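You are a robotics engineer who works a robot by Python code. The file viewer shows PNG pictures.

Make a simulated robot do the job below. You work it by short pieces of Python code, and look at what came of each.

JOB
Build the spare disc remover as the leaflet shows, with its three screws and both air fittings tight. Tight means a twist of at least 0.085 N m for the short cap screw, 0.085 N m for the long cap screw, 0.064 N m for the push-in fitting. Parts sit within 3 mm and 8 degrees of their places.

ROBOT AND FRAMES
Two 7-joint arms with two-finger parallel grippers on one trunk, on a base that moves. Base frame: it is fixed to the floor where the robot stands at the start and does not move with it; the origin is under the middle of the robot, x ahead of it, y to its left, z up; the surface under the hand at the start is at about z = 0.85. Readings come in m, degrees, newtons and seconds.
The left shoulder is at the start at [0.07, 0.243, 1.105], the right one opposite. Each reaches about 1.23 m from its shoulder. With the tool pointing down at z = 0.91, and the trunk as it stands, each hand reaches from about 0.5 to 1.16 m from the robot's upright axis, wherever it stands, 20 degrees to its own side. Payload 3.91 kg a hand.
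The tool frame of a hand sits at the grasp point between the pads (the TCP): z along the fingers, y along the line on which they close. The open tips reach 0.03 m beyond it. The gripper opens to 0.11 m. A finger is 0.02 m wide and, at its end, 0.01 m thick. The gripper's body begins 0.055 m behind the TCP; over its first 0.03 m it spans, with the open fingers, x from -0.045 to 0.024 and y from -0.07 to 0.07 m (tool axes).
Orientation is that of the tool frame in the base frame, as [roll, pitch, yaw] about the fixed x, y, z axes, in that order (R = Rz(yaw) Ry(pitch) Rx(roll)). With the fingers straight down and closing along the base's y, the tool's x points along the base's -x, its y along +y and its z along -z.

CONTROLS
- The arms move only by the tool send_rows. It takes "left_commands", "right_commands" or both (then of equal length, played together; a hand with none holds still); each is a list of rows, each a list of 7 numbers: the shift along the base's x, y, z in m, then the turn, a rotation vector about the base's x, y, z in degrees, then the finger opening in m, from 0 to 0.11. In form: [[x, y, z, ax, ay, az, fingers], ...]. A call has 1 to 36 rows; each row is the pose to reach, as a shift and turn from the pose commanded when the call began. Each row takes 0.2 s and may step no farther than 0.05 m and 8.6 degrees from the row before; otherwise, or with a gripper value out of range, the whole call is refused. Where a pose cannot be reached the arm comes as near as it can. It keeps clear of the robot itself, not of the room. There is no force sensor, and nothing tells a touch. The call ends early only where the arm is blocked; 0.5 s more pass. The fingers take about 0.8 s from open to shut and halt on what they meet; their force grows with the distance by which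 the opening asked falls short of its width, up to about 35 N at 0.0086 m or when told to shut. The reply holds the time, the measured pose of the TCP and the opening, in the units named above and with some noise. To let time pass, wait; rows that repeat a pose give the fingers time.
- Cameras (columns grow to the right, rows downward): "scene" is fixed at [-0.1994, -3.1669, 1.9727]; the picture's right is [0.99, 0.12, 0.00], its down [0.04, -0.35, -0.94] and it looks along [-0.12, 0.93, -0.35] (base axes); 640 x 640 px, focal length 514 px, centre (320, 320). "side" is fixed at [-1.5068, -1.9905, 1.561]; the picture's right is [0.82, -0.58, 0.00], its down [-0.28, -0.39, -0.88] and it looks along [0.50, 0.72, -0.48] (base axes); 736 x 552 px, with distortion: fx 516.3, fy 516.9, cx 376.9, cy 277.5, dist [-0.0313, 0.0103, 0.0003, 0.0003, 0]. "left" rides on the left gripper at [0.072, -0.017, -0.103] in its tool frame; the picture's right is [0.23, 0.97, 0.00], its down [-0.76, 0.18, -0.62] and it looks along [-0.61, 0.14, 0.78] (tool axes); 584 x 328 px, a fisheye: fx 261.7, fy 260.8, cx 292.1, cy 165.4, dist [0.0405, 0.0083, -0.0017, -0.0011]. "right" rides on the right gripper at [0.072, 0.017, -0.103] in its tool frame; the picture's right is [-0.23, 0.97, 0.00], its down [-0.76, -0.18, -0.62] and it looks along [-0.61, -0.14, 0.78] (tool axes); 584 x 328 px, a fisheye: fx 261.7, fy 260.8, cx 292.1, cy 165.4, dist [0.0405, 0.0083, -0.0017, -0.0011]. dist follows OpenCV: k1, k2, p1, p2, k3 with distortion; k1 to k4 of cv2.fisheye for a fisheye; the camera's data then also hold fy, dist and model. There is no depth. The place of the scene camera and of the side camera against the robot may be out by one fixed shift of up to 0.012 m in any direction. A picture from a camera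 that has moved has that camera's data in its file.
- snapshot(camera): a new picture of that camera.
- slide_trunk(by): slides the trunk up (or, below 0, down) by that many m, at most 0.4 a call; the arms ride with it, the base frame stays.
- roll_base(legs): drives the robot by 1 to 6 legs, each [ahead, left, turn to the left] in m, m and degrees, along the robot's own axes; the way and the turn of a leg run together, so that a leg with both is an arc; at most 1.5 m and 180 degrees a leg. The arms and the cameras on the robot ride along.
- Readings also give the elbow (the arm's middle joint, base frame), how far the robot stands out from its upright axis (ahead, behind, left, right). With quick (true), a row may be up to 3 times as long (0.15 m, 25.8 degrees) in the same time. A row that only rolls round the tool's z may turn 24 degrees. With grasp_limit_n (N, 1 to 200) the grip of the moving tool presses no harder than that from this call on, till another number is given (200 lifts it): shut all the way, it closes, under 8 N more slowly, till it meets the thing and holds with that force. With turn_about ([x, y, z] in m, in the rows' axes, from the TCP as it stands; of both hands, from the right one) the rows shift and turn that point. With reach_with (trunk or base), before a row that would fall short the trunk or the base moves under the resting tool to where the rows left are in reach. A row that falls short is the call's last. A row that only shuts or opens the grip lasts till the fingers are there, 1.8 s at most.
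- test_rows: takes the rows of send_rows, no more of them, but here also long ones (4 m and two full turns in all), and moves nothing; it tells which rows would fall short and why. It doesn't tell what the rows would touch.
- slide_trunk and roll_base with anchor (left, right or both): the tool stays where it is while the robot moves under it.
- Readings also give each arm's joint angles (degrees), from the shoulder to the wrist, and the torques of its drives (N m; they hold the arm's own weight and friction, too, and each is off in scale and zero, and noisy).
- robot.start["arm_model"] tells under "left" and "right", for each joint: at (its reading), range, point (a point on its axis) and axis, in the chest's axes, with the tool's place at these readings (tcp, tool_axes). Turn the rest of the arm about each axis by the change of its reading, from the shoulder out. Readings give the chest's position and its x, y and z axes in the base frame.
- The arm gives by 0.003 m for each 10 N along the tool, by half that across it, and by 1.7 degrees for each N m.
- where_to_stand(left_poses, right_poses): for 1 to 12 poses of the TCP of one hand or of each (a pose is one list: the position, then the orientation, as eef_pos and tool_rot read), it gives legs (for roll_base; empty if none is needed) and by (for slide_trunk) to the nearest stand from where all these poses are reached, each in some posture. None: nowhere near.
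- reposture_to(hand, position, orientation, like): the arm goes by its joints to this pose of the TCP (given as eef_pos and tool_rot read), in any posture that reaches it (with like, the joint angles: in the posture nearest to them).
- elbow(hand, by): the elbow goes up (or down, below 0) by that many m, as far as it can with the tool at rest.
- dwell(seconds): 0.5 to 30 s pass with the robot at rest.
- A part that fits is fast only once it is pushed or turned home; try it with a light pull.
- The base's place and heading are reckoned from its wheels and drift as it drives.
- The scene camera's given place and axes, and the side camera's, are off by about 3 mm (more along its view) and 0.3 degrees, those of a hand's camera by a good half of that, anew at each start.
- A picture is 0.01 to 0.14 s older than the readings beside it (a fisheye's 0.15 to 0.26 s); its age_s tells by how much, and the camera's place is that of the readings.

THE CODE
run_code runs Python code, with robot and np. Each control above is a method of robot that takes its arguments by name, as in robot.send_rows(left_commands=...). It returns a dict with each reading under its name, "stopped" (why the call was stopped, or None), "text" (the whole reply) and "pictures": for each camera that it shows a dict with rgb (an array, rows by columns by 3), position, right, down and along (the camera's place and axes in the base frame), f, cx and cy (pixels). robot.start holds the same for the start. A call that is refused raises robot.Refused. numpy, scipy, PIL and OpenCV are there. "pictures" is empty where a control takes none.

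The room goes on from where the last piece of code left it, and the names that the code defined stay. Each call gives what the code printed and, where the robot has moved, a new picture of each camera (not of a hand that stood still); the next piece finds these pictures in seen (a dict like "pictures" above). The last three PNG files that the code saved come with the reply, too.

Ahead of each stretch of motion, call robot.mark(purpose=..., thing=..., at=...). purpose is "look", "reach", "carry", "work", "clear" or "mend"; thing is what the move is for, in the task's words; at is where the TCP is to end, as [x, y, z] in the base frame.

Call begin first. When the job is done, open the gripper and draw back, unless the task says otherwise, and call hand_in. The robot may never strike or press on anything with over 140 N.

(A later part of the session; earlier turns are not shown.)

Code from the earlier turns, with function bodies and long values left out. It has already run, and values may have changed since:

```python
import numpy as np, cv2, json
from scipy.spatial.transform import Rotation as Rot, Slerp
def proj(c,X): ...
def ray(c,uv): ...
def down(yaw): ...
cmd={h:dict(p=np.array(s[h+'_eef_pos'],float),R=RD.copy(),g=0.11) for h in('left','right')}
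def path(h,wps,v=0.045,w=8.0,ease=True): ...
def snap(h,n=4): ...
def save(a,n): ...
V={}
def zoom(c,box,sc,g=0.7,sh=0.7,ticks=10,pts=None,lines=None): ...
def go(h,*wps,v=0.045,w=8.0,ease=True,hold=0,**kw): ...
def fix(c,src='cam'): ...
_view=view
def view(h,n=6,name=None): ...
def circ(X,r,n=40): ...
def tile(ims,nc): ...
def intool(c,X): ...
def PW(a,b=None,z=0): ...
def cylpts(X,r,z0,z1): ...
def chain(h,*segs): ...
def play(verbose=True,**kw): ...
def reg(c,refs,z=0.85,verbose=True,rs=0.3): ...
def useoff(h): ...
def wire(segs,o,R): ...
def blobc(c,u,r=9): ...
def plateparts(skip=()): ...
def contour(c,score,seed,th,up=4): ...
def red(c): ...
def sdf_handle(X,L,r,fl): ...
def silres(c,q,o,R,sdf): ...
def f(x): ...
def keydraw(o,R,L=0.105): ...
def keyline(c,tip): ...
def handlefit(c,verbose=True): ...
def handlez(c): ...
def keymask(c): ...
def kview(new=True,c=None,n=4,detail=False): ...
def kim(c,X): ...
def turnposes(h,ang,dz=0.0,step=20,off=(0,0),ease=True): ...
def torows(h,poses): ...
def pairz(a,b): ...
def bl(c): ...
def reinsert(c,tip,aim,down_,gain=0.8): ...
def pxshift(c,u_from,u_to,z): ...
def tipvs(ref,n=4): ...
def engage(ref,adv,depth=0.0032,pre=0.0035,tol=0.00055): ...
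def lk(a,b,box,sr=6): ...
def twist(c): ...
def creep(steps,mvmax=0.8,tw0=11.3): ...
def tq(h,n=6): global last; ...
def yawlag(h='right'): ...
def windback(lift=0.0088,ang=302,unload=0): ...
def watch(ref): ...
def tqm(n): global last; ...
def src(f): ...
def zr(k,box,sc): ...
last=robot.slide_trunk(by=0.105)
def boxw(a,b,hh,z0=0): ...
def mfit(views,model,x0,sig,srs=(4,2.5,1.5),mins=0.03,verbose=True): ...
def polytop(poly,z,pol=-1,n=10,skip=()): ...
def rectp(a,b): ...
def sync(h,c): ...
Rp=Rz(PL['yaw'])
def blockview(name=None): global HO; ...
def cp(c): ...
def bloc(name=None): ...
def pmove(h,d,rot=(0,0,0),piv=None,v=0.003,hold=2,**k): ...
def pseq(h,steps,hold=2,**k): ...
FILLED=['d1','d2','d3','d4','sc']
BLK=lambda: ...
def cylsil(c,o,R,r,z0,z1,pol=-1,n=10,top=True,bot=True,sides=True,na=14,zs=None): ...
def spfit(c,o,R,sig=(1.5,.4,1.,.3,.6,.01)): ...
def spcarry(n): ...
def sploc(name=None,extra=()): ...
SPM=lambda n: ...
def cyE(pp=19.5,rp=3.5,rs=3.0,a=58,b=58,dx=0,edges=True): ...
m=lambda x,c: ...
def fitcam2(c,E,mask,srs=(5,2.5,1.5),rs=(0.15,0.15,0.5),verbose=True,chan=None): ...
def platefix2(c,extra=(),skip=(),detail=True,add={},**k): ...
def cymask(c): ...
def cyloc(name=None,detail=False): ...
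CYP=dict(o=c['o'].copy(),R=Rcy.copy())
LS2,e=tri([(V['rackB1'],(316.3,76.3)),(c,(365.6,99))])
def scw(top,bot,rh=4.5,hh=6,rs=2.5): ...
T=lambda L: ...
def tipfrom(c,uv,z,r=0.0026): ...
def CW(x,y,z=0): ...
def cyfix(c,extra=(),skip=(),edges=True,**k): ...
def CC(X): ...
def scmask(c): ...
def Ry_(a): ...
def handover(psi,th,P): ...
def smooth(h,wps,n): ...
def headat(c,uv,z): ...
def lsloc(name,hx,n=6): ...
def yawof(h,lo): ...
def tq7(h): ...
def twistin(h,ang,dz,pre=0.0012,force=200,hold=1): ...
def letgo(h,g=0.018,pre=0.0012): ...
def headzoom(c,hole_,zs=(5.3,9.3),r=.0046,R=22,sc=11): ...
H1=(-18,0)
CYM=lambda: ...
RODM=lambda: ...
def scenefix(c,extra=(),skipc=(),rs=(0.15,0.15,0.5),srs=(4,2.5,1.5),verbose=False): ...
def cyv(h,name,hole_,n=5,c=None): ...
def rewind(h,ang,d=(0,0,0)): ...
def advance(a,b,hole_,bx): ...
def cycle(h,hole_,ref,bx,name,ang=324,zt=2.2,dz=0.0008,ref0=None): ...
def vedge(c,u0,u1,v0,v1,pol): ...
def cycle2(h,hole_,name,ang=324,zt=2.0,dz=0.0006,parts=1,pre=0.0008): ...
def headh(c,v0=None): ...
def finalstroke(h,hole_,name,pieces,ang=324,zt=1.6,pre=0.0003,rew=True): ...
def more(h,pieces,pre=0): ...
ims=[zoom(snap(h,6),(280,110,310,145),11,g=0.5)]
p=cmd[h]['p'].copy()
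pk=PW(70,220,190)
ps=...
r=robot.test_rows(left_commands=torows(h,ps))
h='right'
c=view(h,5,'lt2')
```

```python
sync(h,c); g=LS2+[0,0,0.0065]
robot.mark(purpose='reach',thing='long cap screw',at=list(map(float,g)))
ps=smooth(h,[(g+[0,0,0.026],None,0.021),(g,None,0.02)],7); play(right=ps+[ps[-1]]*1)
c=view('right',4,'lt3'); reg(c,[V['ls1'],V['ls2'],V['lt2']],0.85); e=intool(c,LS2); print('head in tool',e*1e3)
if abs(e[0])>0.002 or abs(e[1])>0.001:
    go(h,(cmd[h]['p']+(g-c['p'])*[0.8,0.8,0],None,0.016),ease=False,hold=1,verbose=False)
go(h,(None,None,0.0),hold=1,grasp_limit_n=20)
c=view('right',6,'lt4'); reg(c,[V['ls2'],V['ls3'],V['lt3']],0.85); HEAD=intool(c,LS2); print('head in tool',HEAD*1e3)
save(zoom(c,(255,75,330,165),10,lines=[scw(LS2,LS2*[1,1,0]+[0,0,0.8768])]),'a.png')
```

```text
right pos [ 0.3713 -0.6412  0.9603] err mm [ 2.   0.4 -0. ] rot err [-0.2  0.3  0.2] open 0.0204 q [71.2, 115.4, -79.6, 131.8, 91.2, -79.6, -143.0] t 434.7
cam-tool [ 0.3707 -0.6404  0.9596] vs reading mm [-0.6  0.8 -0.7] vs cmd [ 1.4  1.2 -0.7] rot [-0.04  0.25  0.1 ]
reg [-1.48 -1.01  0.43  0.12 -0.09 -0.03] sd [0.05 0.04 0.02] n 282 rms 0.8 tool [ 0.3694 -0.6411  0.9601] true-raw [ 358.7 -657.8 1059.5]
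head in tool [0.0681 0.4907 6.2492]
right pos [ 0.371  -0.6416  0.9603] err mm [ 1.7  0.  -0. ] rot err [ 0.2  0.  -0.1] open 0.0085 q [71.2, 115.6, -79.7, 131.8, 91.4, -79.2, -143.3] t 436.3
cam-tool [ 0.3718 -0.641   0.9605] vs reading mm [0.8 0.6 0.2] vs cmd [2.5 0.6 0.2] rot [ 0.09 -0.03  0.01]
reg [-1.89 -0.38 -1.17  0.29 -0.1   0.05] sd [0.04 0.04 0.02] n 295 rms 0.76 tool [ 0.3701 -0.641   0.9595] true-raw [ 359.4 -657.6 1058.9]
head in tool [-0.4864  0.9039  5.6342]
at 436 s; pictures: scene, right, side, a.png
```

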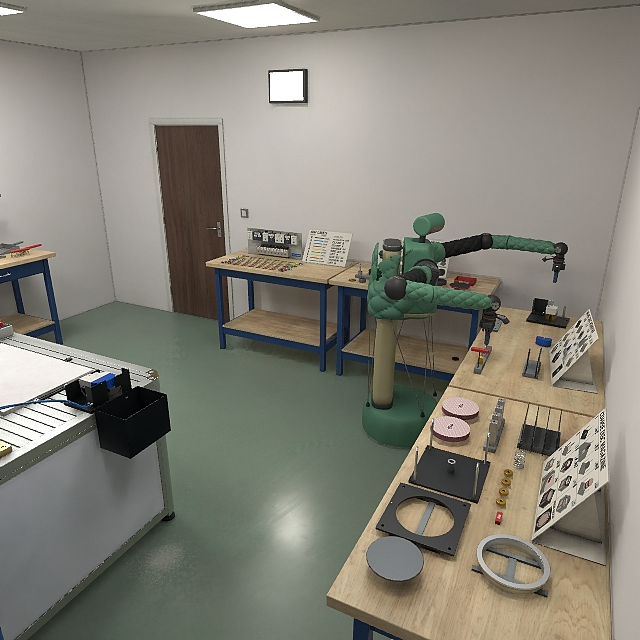

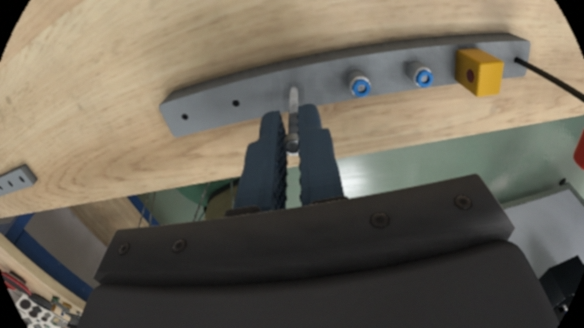

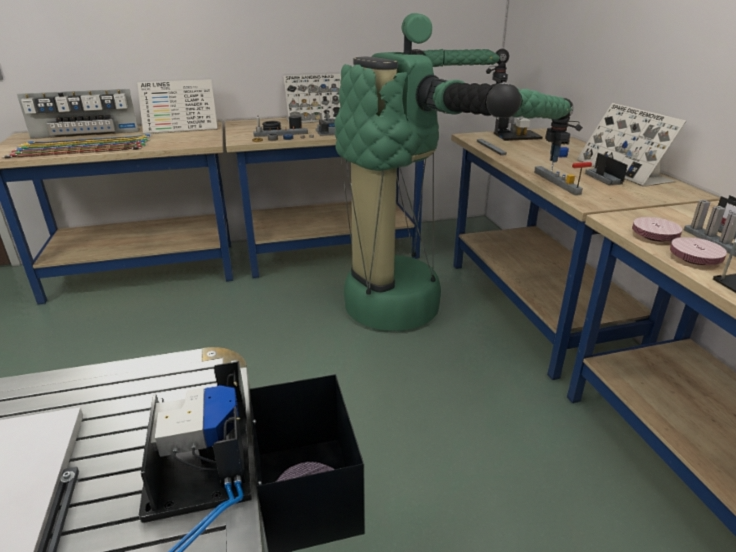

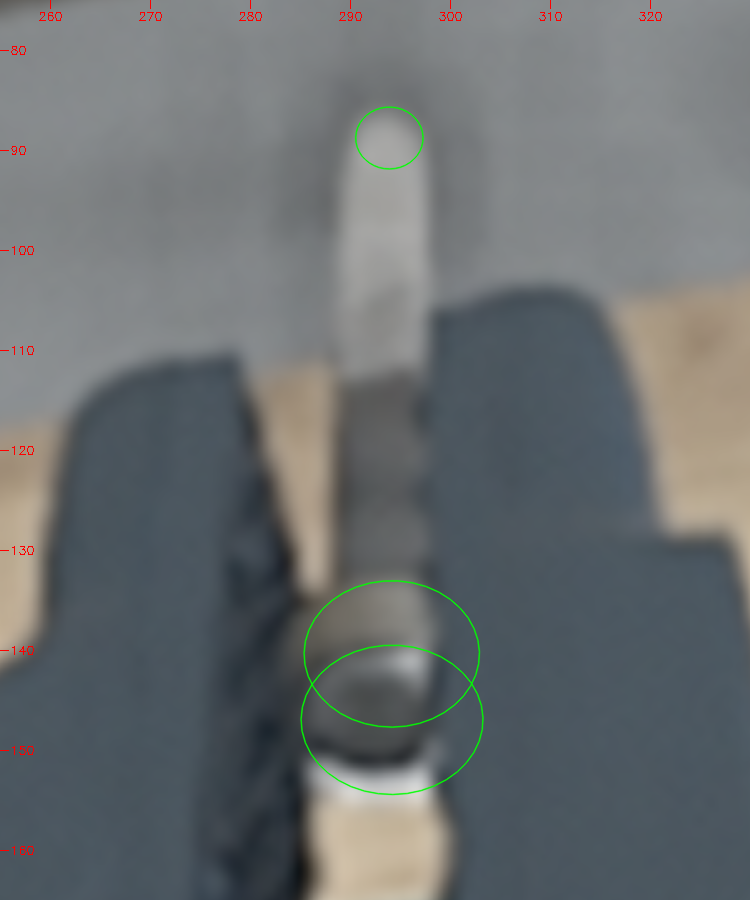

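```python
robot.mark(purpose='carry',thing='long cap screw',at=list(map(float,CW(18,0,34))))
ps=smooth(h,[(cmd[h]['p']+[0,0,0.05],None,None)],10); play(right=ps+[ps[-1]])
c=view('right',8,'lt5'); reg(c,[V['ls1'],V['ls4'],V['lt2']],0.85)
HEAD=np.array([HEAD[0],0.0,HEAD[2]]); T=lambda L: c['p']+c['M']@(HEAD+np.array([0,0,L*1e-3]))
save(tile([zoom(c,(262,60,322,165),9,lines=[scw(T(0),T(102))]),zoom(c,(277,65,307,95),24)],2),'a.png')
```

```text
right pos [ 0.3714 -0.6424  1.0114] err mm [ 2.1 -0.8  1.1] rot err [ 0.2  0.  -0.1] open 0.0085 q [74.2, 116.0, -75.1, 131.6, 95.5, -85.4, -143.8] t 438.9
cam-tool [ 0.3732 -0.6409  1.0107] vs reading mm [ 1.8  1.5 -0.7] vs cmd [3.9 0.7 0.4] rot [ 0.31 -0.01  0.07]
reg [-3.81 -1.25 -0.04  0.08 -0.1  -0.01] sd [0.04 0.03 0.02] n 471 rms 0.71 tool [ 0.3696 -0.642   1.0106] true-raw [ 358.9 -658.6 1060. ]
at 439 s; pictures: scene, right, side, a.png
```

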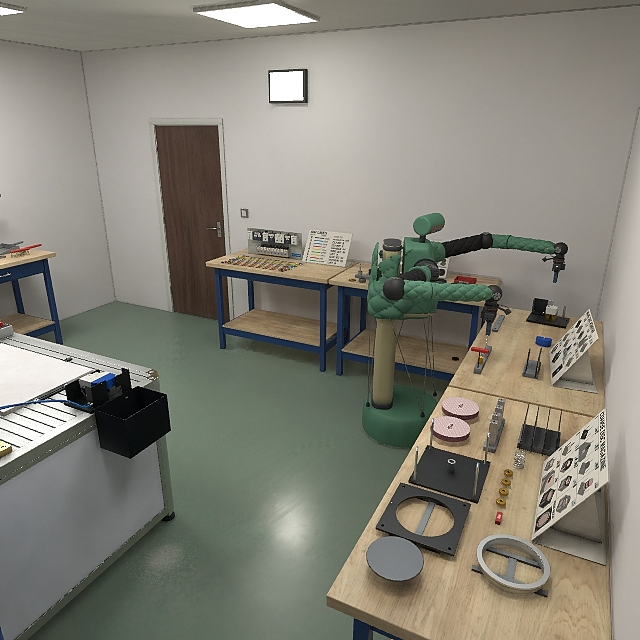

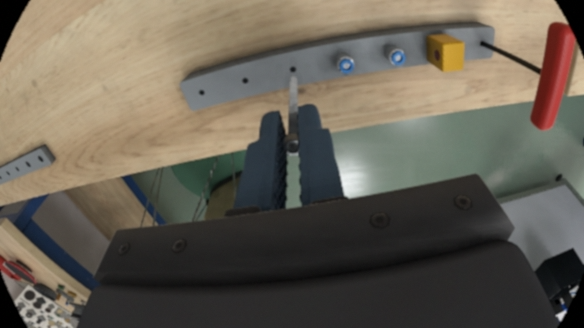

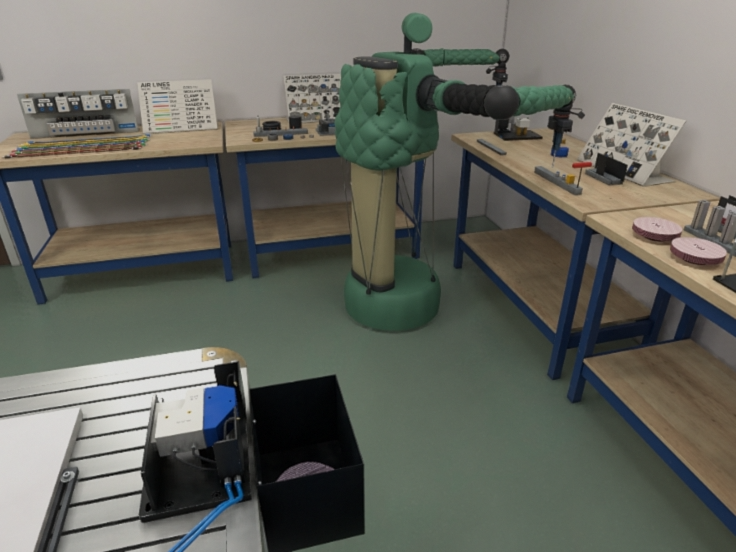

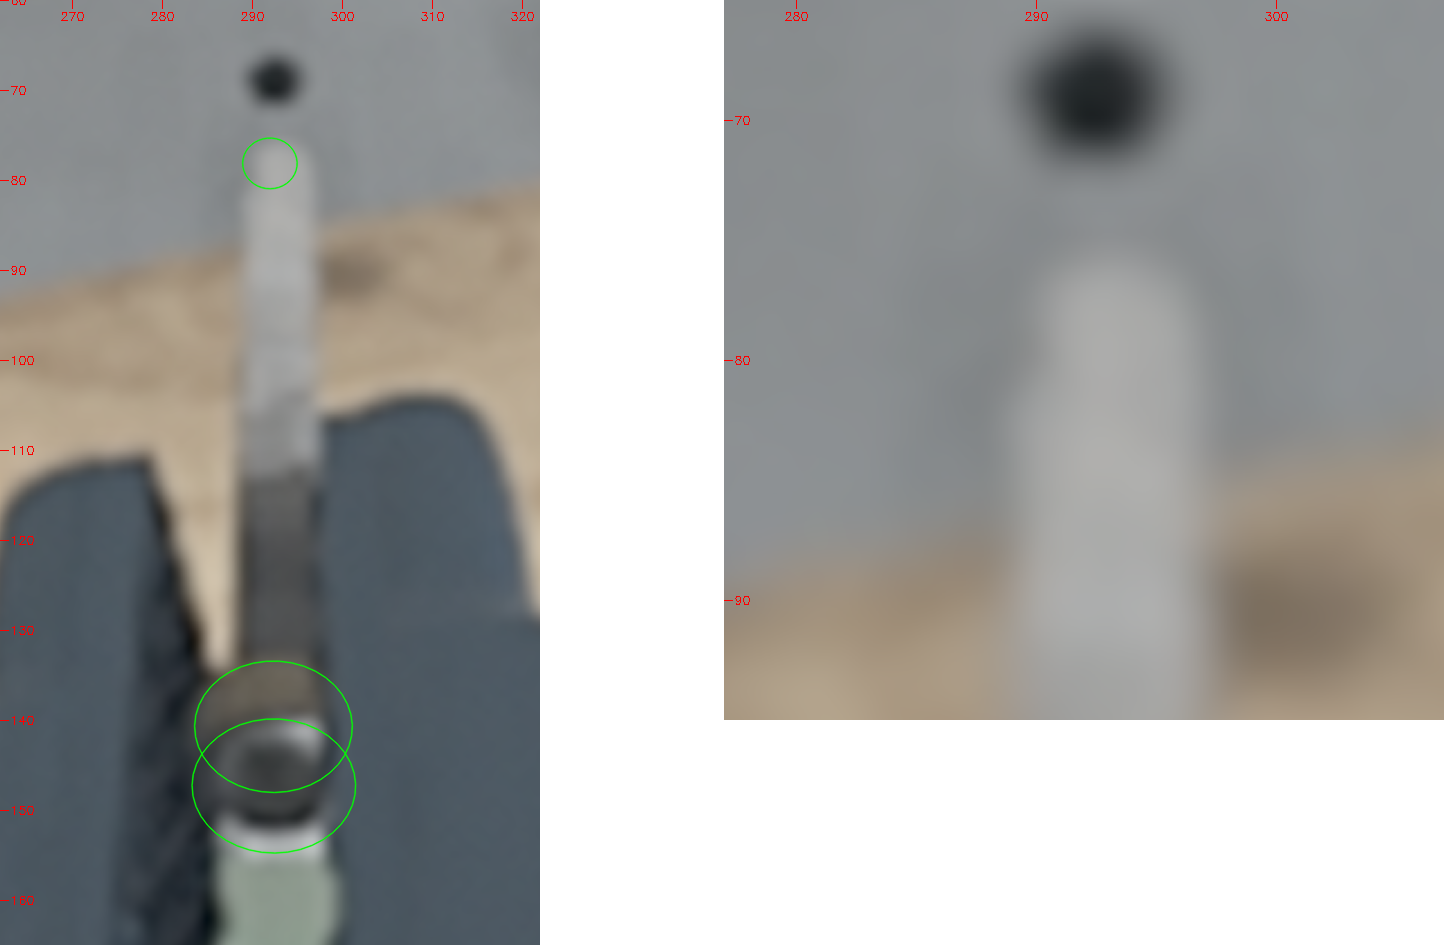

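```python
def glide(h,wps,vmax=0.022,ramp=7,wmax=5.0):
    dense=path(h,wps,v=0.001,w=wmax/vmax*0.001,ease=False); c=cmd[h]; dense=[(c['p'],c['R'],c['g'])]+dense
    P=np.array([d[0] for d in dense]); k=min(22,len(dense)//8); L=(len(dense)-1)*0.001
    n=int(np.ceil(L/vmax))+ramp; n=max(n,2*ramp); w=np.ones(n); r=np.sin((np.arange(ramp)+.5)/ramp*np.pi/2)**2; w[:ramp]=r; w[-ramp:]=r[::-1]; s=np.cumsum(w)/w.sum(); out=[]
    if k>1:
        Pp=np.vstack([2*P[0]-P[k:0:-1],P,2*P[-1]-P[-2:-k-2:-1]]); ker=np.ones(2*k+1)/(2*k+1); P=np.stack([np.convolve(Pp[:,i],ker,'valid') for i in range(3)],1)
    for u in s*(len(dense)-1):
        i=min(int(u),len(dense)-2); f=u-i; a,b=dense[i],dense[i+1]
        out.append((P[i]*(1-f)+P[i+1]*f,Rot.from_rotvec(Rot.from_matrix(b[1]@a[1].T).as_rotvec()*f).as_matrix()@a[1],a[2] if a[2]==b[2] else a[2]*(1-f)+b[2]*f))
    return out
LT=tipfrom(c,(293.1,75.6),HEAD[2]+0.102); axl=(LT-HEAD)/np.linalg.norm(LT-HEAD); print(LT*1e3)
useoff(h); Ry=down(213); tp=CW(19.2,1.4,10)-Ry@LT; p=cmd[h]['p'].copy()
mid=np.array([0.62,-0.36,1.06]); Rm=down(186)
psA=glide(h,[(mid,Rm,None)],0.022,7); sv=dict(cmd[h]); cmd[h]=dict(p=mid,R=Rm,g=0.0)
psB=glide(h,[(tp+Rp@[-0.004,-0.04,0.022],Ry,None),(tp+[0,0,0.016],None,None),(tp,None,None)],0.022,7); cmd[h]=sv
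print(len(psA),len(psB),[np.round(CC(q[0]+q[1]@LT)) for q in psB[-12::2]])
play(right=psA+[psA[-1]]); c=view(h,5,'lt6'); print(lk(V['lt5'],c,(286,128,300,156)))
if last['right_opening']>0.006:
    play(right=psB+[psB[-1]])
    EXM=[cylpts(CW(-18,0),.0058,CYP['o'][2],CYP['o'][2]+0.007)]; SKIP=('s1',)
    c,t=lsloc('lt7',18)
    save(tile([zoom(c,(262,55,322,165),9,lines=[scw(c['p']+c['M']@HEAD,c['p']+c['M']@LT),circ(CW(18,0),.003)]),zoom(c,(277,62,307,92),24)],2),'a.png')
```

```text
[ -1.0827   0.8972 107.6342]
25 27 [array([ -14., -136.,   24.]), array([ -2., -95.,  27.]), array([ 10., -55.,  31.]), array([ 17., -17.,  29.]), array([19., -1., 16.]), array([19.,  1., 10.])]
right pos [ 0.6207 -0.3611  1.0611] err mm [ 0.7 -1.1  1.1] rot err [0.2 0.1 0.1] open 0.0085 q [77.4, 68.5, -65.0, 123.7, 93.3, -103.1, -131.6] t 444.6
cam-tool [ 0.6224 -0.359   1.0603] vs reading mm [ 1.7  2.1 -0.8] vs cmd [2.4 1.  0.3] rot [0.36 0.07 0.15]
(array([-0.0406,  0.8652]), np.float32(0.8987711))
right pos [ 0.8817 -0.0535  1.0667] err mm [-0.6 -1.  -0.6] rot err [-0.1  0.  -0.2] open 0.0085 q [88.6, 26.1, -78.2, 83.9, 86.8, -100.7, -155.5] t 450.8
cam-tool [ 0.8837 -0.0526  1.0649] vs reading mm [ 2.   0.9 -1.8] vs cmd [ 1.4 -0.1 -2.4] rot [-0.22  0.01 -0.19]
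fit [-2.72  1.42  1.31  0.    0.01  0.07] sd [0.79 0.84 1.69 0.15 0.15 0.41] n 42 med 0.21 out 2
  cpf 16 0.25 0.41;  top 26 -0.08 0.23;
tip [17.63  1.62  8.94] axis [ 0.0056 -0.0131 -0.9999] tq [57.4, -2.17, 17.71]
at 451 s; pictures: scene, right, side, a.png
```

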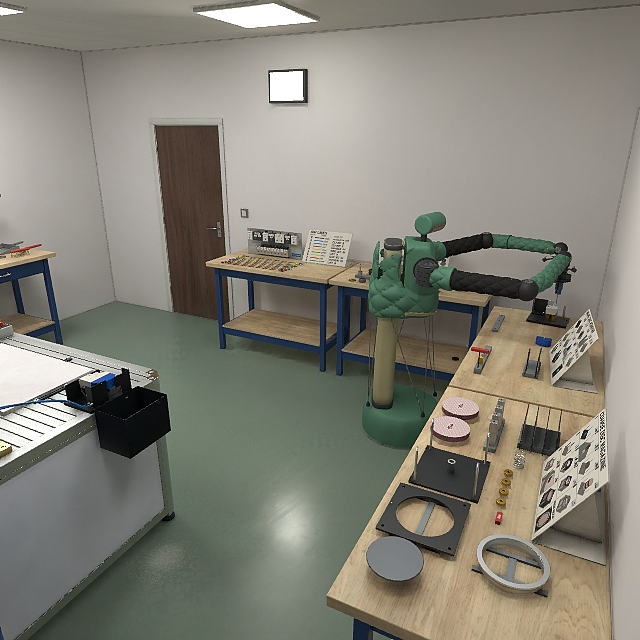

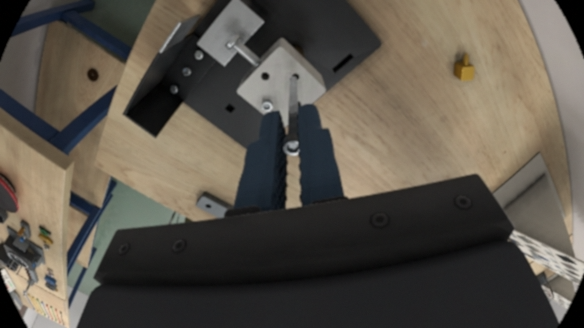

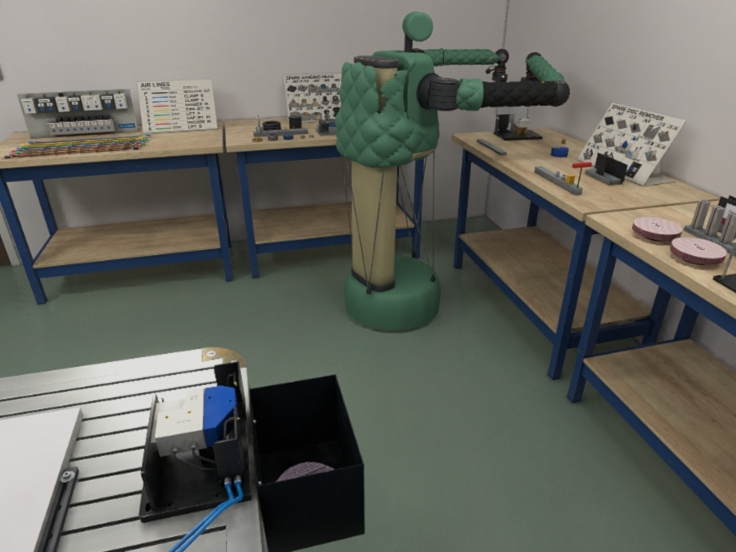

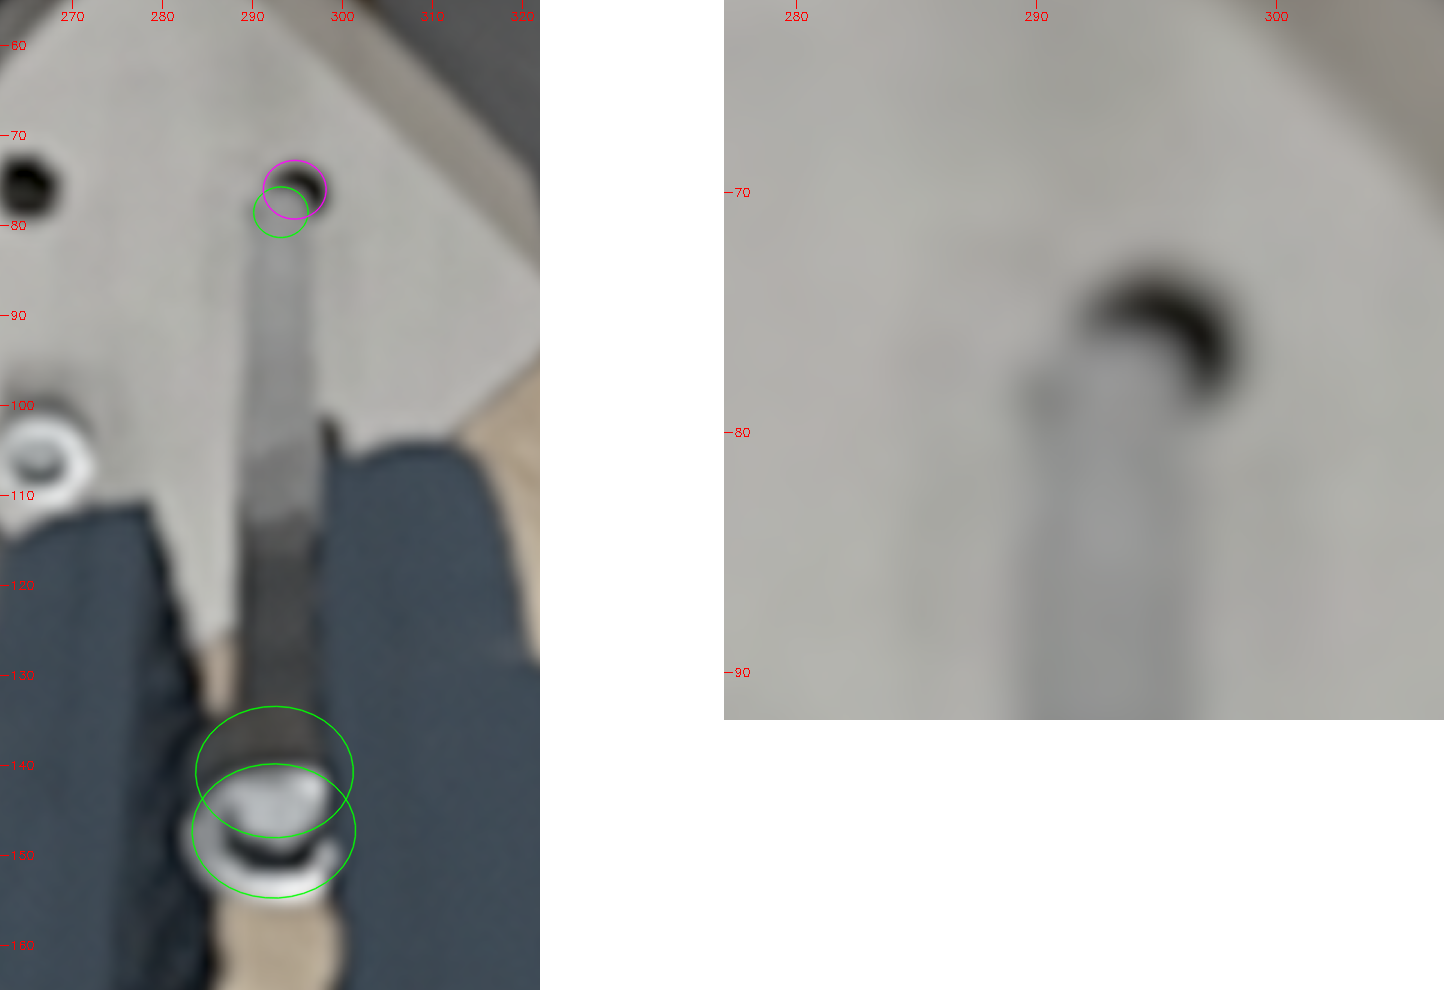

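```python
def lsloc(name,hx,n=6,c=None):
    c=fix(_view(h,n,name)) if c is None else fix(c); scenefix(c,scmask(c)+EXM,SKIP,verbose=True); t=CC(c['p']+c['M']@LT); print('tip',np.round(t,2),'axis',np.round((c['M']@axl)@Rp,4),'tq',last[h+'_joint torques'][:3]); return c,t
LT=tipfrom(c,(292.9,75.8),HEAD[2]+0.102); axl=(LT-HEAD)/np.linalg.norm(LT-HEAD)
c,t=lsloc(None,18,c=c); a_=(c['M']@axl)@Rp
pmove(h,(18-t[0],-t[1],2.8-t[2]),(np.degrees(-a_[1])*.8,np.degrees(a_[0])*.8,0),LT)
c,t=lsloc('lt8',18); save(zoom(c,(274,58,314,98),20,lines=[circ(c['p']+c['M']@LT,.0026),circ(CW(18,0),.003)]),'b.png')
```

```text
fit [-2.72  1.34  0.21  0.2   0.1   0.32] sd [0.56 0.68 0.77] n [75, 47] med 0.31 out 5
tip [17.06  1.84  7.86] axis [ 0.0004 -0.0106 -0.9999] tq [57.4, -2.17, 17.71]
right pos [ 0.8831 -0.0561  1.0604] err mm [ 1.1 -0.7 -1.8] rot err [-0.3  0.2 -0.1] open 0.0085 q [88.1, 26.4, -78.1, 84.1, 86.7, -100.2, -155.7] t 451.7
fit [-1.55 -1.6  -1.1   0.18  0.08  0.25] sd [0.55 0.67 0.75] n [74, 47] med 0.3 out 4
tip [19.01 -2.17  1.98] axis [-0.0057 -0.0051 -1.    ] tq [58.5, -1.0, 18.54]
at 452 s; pictures: scene, right, side, b.png
```

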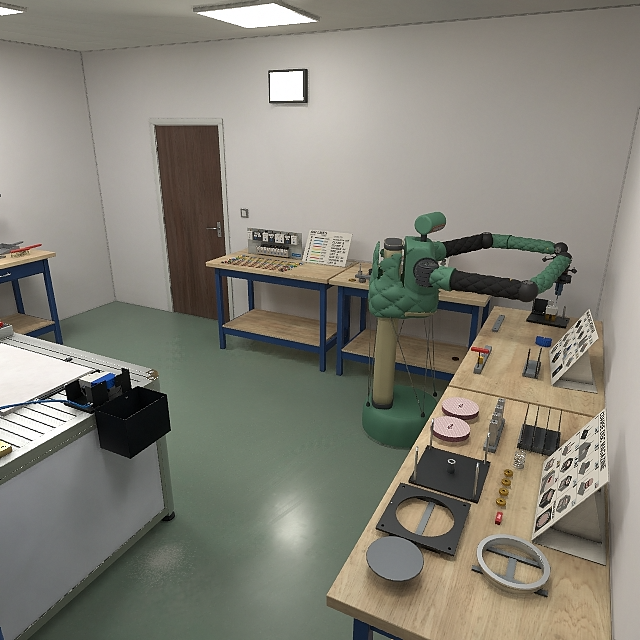

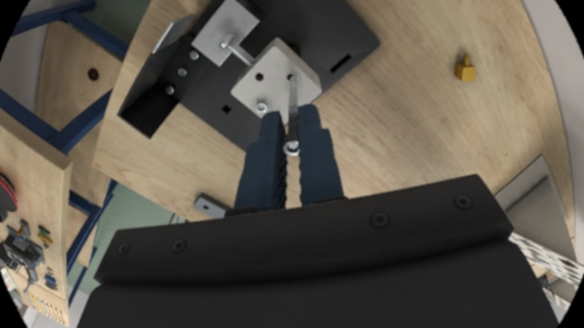

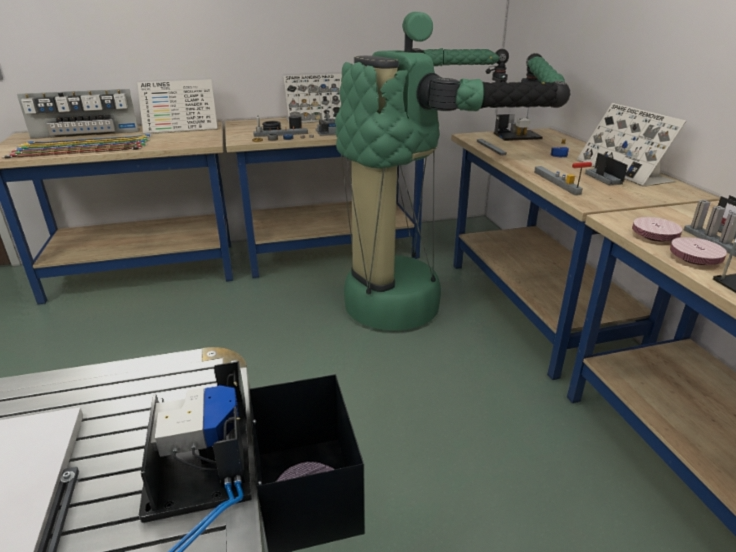

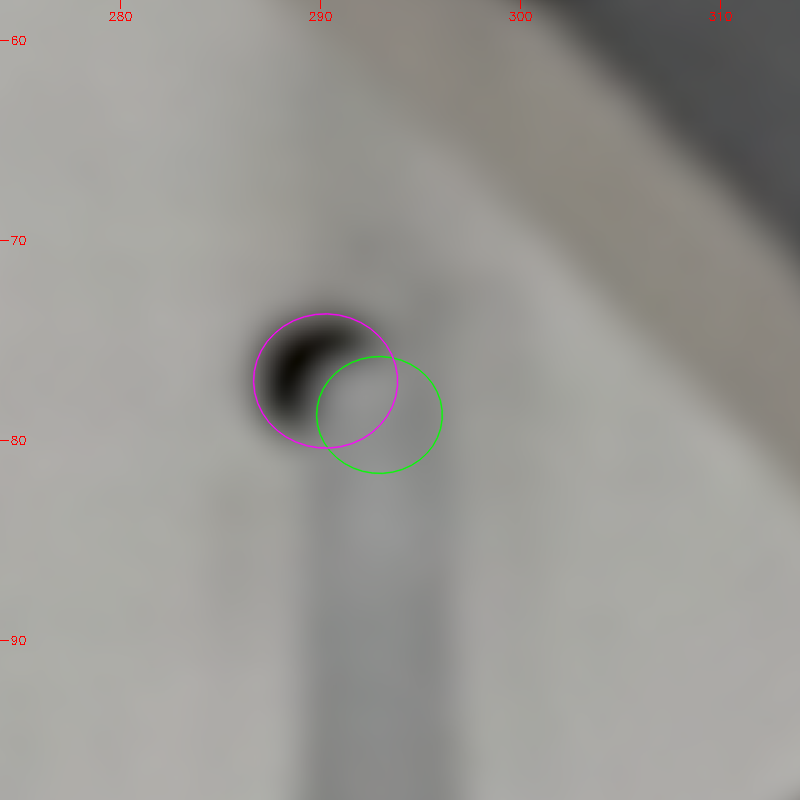

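```python
def centre(loc,tgt,tol=0.6,gain=0.55,n=3):
    global c
    for i in range(n):
        c,t=loc(); e=np.array(tgt)-t[:2]
        if np.hypot(*e)<tol: return t,True
        pseq(h,[((e[0]*gain,e[1]*gain,0),3)],verbose=False)
    c,t=loc(); return t,np.hypot(*(np.array(tgt)-t[:2]))<tol
t,ok=centre(lambda: lsloc(None,18,4),(18,0),0.65)
if ok:
    e=np.array([18,0])-t[:2]
    pseq(h,[((e[0]*.4,e[1]*.4,-t[2]-5.5),1.9)]); c,t=lsloc('lt9',18)
save(zoom(c,(264,60,324,165),9,lines=[scw(c['p']+c['M']@HEAD,c['p']+c['M']@LT),circ(CW(18,0),.003)]),'b.png')
```

```text
fit [-1.51 -1.58 -0.93  0.17  0.08  0.25] sd [0.55 0.67 0.73] n [74, 46] med 0.28 out 6
tip [19.07 -2.15  2.16] axis [-0.0055 -0.0052 -1.    ] tq [58.5, -1.0, 18.54]
fit [-2.32 -0.27 -0.47  0.2   0.12  0.33] sd [0.56 0.66 0.74] n [76, 47] med 0.33 out 5
tip [17.69 -1.22  2.2 ] axis [-0.0038 -0.0049 -1.    ] tq [58.21, -1.28, 17.89]
fit [-2.3  -0.16 -0.31  0.2   0.12  0.34] sd [0.57 0.68 0.75] n [77, 46] med 0.34 out 5
tip [18.18 -1.08  2.67] axis [-0.004  -0.0048 -1.    ] tq [58.98, -0.49, 17.78]
fit [-1.78 -0.76 -1.44  0.2   0.1   0.27] sd [0.55 0.67 0.77] n [75, 48] med 0.38 out 7
tip [18.07  0.08  3.11] axis [-0.0041 -0.0041 -1.    ] tq [58.89, -0.65, 15.69]
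right pos [ 0.8831 -0.0543  1.0545] err mm [ 0.6 -1.3  0.9] rot err [-0.3  0.2 -0.1] open 0.0085 q [87.7, 26.2, -78.2, 83.9, 86.4, -99.9, -155.7] t 455.3
fit [-2.42 -0.41 -1.58  0.19  0.11  0.32] sd [0.54 0.67 0.71] n [75, 47] med 0.38 out 9
tip [18.86  0.33 -4.71] axis [-0.0051 -0.0056 -1.    ] tq [58.21, -1.05, 17.18]
at 455 s; pictures: scene, right, side, b.png
```

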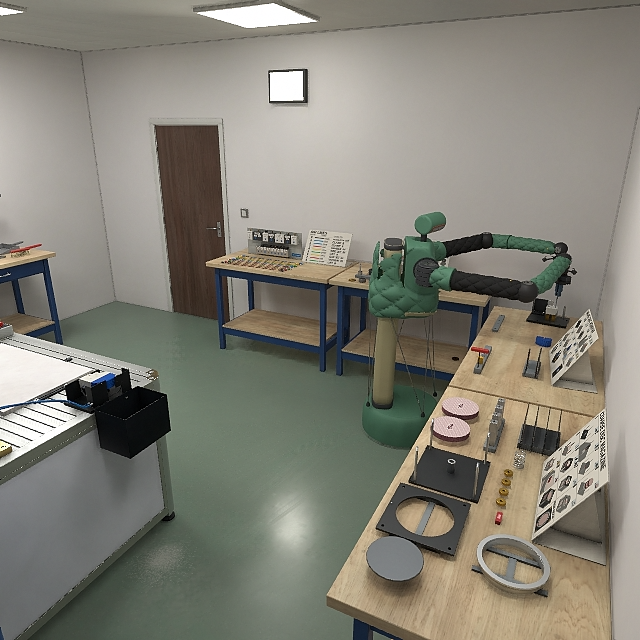

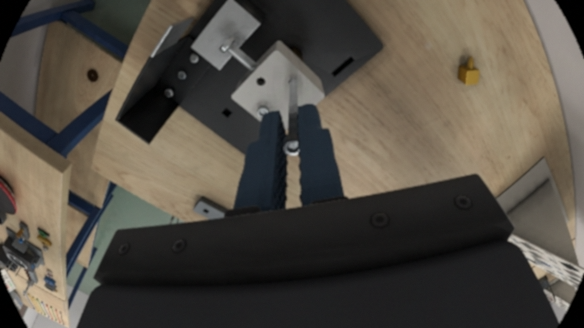

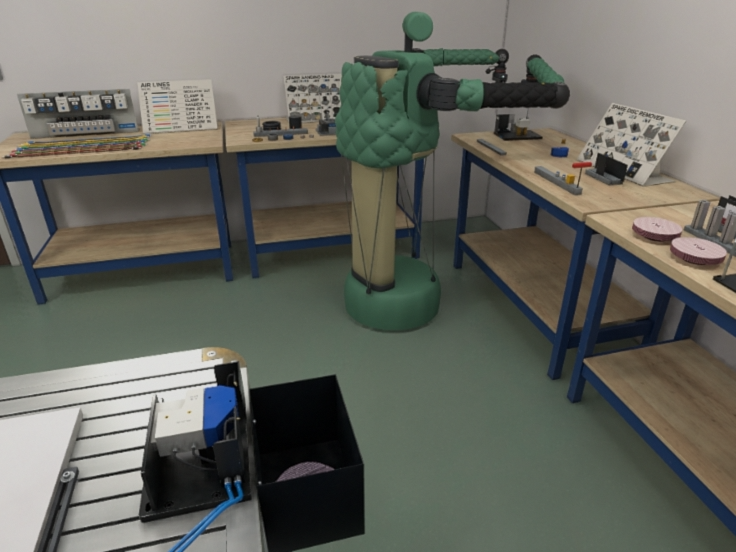

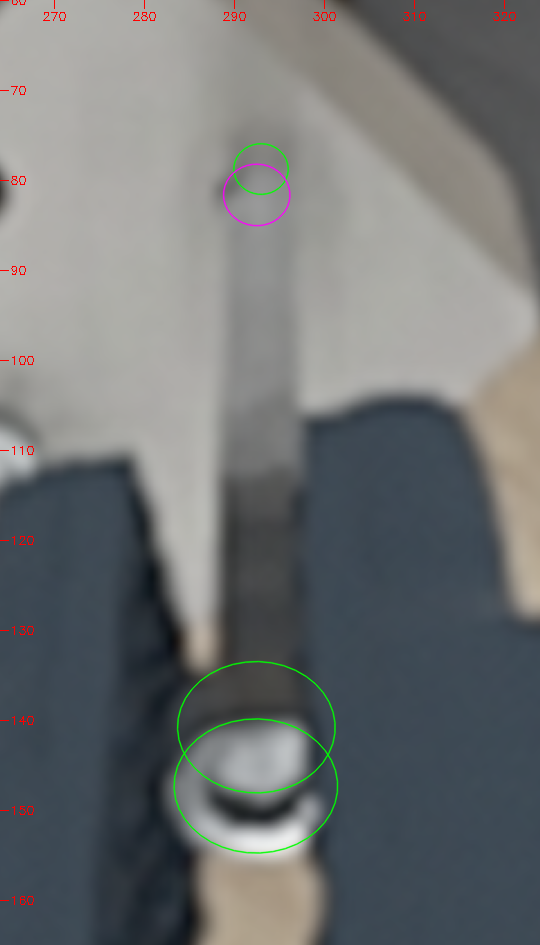

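```python
pseq(h,[((-0.6,-0.3,-26),6.5),((-0.7,-0.4,-41),5)],verbose=False)
SKIP=('s1','s2'); c,t=lsloc('lt10',18,4)
if t[2]<-43 and abs(t[0]-18)<1.8 and abs(t[1])<1.8:
    e=np.array([18,0,-73.6])-t
    pseq(h,[((e[0]*.5,e[1]*.5,e[2]),6)],verbose=False)
    c,t=lsloc('lt11',18,4)
    if t[2]<-71:
        go(h,(None,None,0.018),hold=2)
        H2=(18,0); c=cyv(h,'lt12',H2)
        save(tile([headzoom(c,H2,(4,9.5),.0048),headzoom(c,H2,())],2),'a.png')
```

```text
fit [-0.68  0.19 -0.95  0.19  0.09  0.34] sd [0.47 0.55 0.49] n [70, 40] med 0.29 out 15
tip [ 18.03  -1.84 -45.78] axis [-0.0047 -0.0058 -1.    ] tq [57.68, 0.72, 17.26]
at 458 s; pictures: scene, right, side
```

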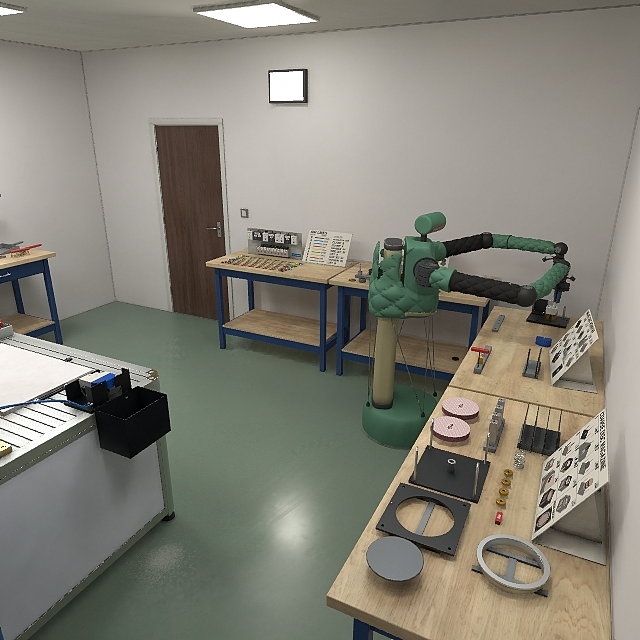

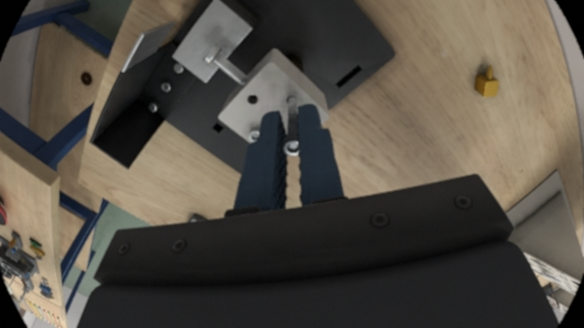

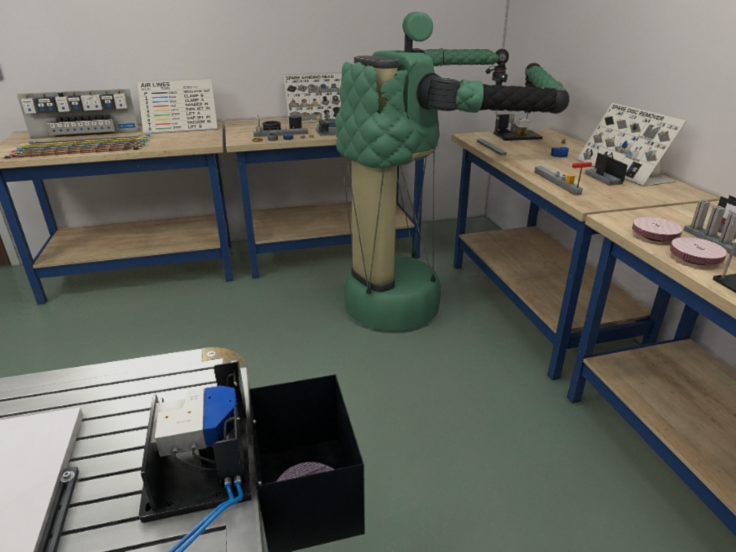

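```python
pseq(h,[((-0.1,0.9,-6),6),((-0.1,0.9,-27.8),5.5)],verbose=False)
c,t=lsloc('lt11',18,4)
if t[2]<-71:
    go(h,(None,None,0.018),hold=2)
    H2=(18,0); c=cyv(h,'lt12',H2)
    save(tile([headzoom(c,H2,(4,9.5),.0048),headzoom(c,H2,())],2),'a.png')
    save(zoom(c,(180,20,400,200),5,lines=[wire(boxw(57.86,57.63,0,-38),CW(0,-0.42),Rp)],pts=np.vstack(list(plateparts(FILLED).values()))[:,:3]),'b.png')
```

```text
fit [-2.38 -1.   -1.15  0.19  0.04  0.43] sd [0.43 0.53 0.38] n [64, 33] med 0.2 out 15
tip [ 16.74   0.79 -73.76] axis [-0.0028 -0.0062 -1.    ] tq [59.23, -1.99, 17.09]
right pos [ 0.8816 -0.0528  0.9837] err mm [-0.4 -0.6 -1.1] rot err [-0.1  0.  -0.2] open 0.0176 q [84.8, 26.8, -81.0, 84.8, 84.3, -95.4, -155.5] t 460.4
fit [-2.59 -0.37 -0.92  0.16 -0.01  0.45] sd [0.47 0.54 0.38] n [62, 40] med 0.24 out 1
   tips [-1.05  2.37  3.48] q7 -155.5 t 460.4
at 460 s; pictures: scene, right, side, a.png, b.png
```

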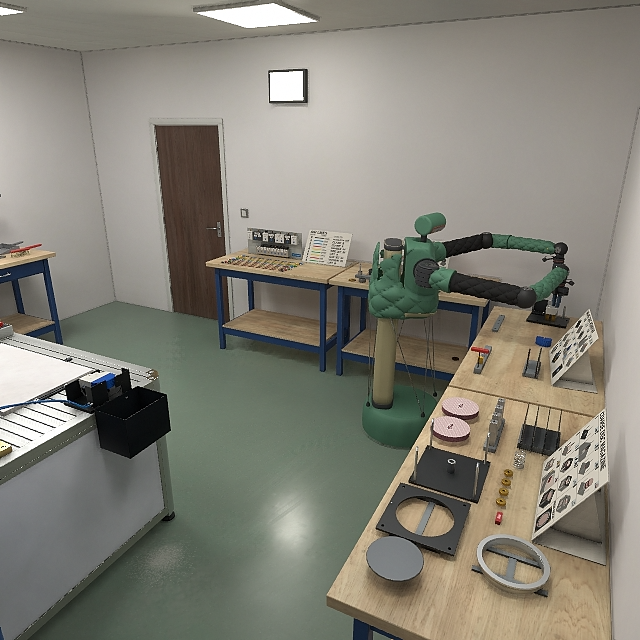

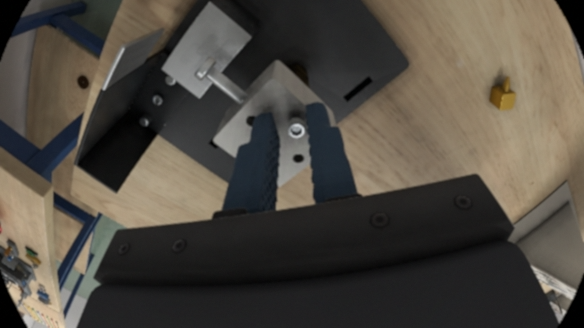

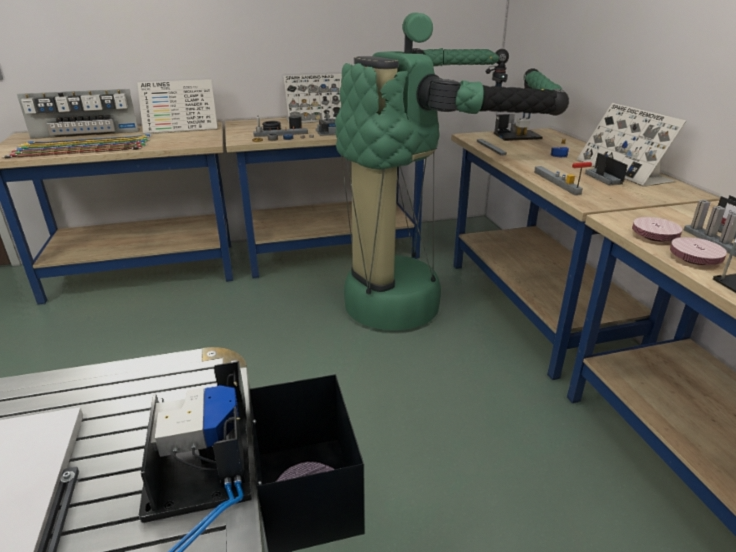

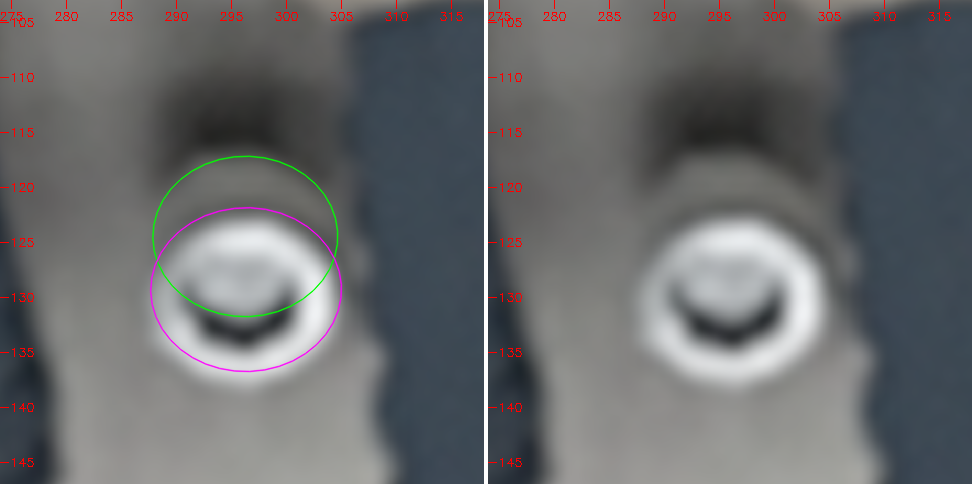

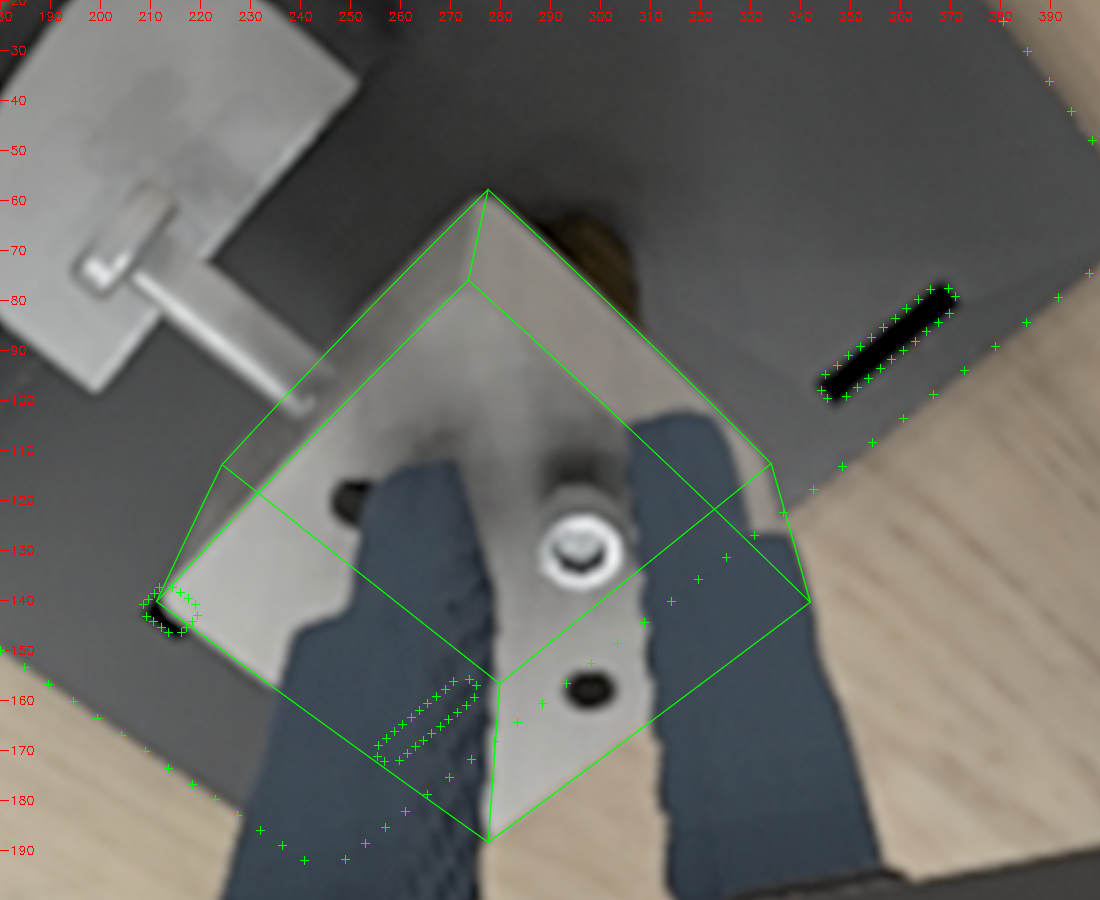

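```python
robot.mark(purpose='work',thing='long cap screw',at=list(map(float,CW(*H2,31))))
def ringc(c,hole_):
    """height of a screw's bright top ring over the cylinder's face"""
    u=blobc(c,proj(c,CW(*hole_,9))[0],11); d=ray(c,u)[0]; X=CW(*hole_); n=(c['position']-X)*[1,1,0]; n/=np.linalg.norm(n)
    s=((X-c['position'])@n)/(d@n); Q=c['position']+d*s; return np.round(CC(Q),2)
print(ringc(c,H2))
tipp=cmd[h]['p']+cmd[h]['R']@[0,0,0.03]; t=c['t']
go(h,(tipp+Rp@np.array([-t[0]*.6,-t[1]*.6,0.3])*1e-3+[0,0,0.03],down(215),None),ease=False,hold=2,verbose=False)
c=cyv(h,'lw0',H2,4); print(ringc(c,H2))
def stroke(h,c,ang,zt,dz,pre=0.001):
    t=c['t']; d=np.array([-t[0]*0.5 if abs(t[0])>0.9 else 0,-t[1]*0.5 if abs(t[1])>0.9 else 0,(zt-t[2])*0.8 if abs(zt-t[2])>0.6 else 0])
    go(h,(cmd[h]['p']+Rp@d*1e-3,None,0.0),hold=0,grasp_limit_n=200,verbose=False,ease=False,v=0.01); g=last[h+'_opening']
    ps=turnposes(h,-ang,-dz,step=23); ps=[(p-[0,0,pre],R,g_) for p,R,g_ in ps]
    play(**{h:ps+[ps[-1]]},verbose=False); print('   grip',g,last[h+'_opening'],'tq7',tq7(h),'lag',yawlag(h),'q7',last[h+'_joint angles'][6],'stopped',last['stopped'])
def openback(h,ang,g=0.018,pre=0.001):
    go(h,(cmd[h]['p']+[0,0,pre],None,g),hold=0,verbose=False); rewind(h,ang)
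if np.hypot(*c['t'][:2])<2.2:
    stroke(h,c,318,3.8,0.0008); openback(h,318); c=cyv(h,'lw1',H2,4); print(ringc(c,H2))
```

```text
[18.15 -0.15 11.14]
fit [-1.37 -1.03 -1.99  0.16  0.02  0.55] sd [0.45 0.55 0.39] n [63, 41] med 0.27 out 4
   tips [-0.13  1.25  4.22] q7 -157.6 t 461.1
[18.08 -0.07 10.79]
   grip 0.0082 0.0078 tq7 -0.11 lag (np.float64(-0.09), np.float64(-0.2)) q7 158.2 stopped None
fit [-2.43 -2.15 -0.76  0.21  0.07  0.24] sd [0.42 0.52 0.38] n [63, 45] med 0.29 out 3
   tips [ 0.29 -1.03  4.55] q7 -157.8 t 469.7
[18.33 -0.32  9.81]
at 470 s; pictures: scene, right, side
```

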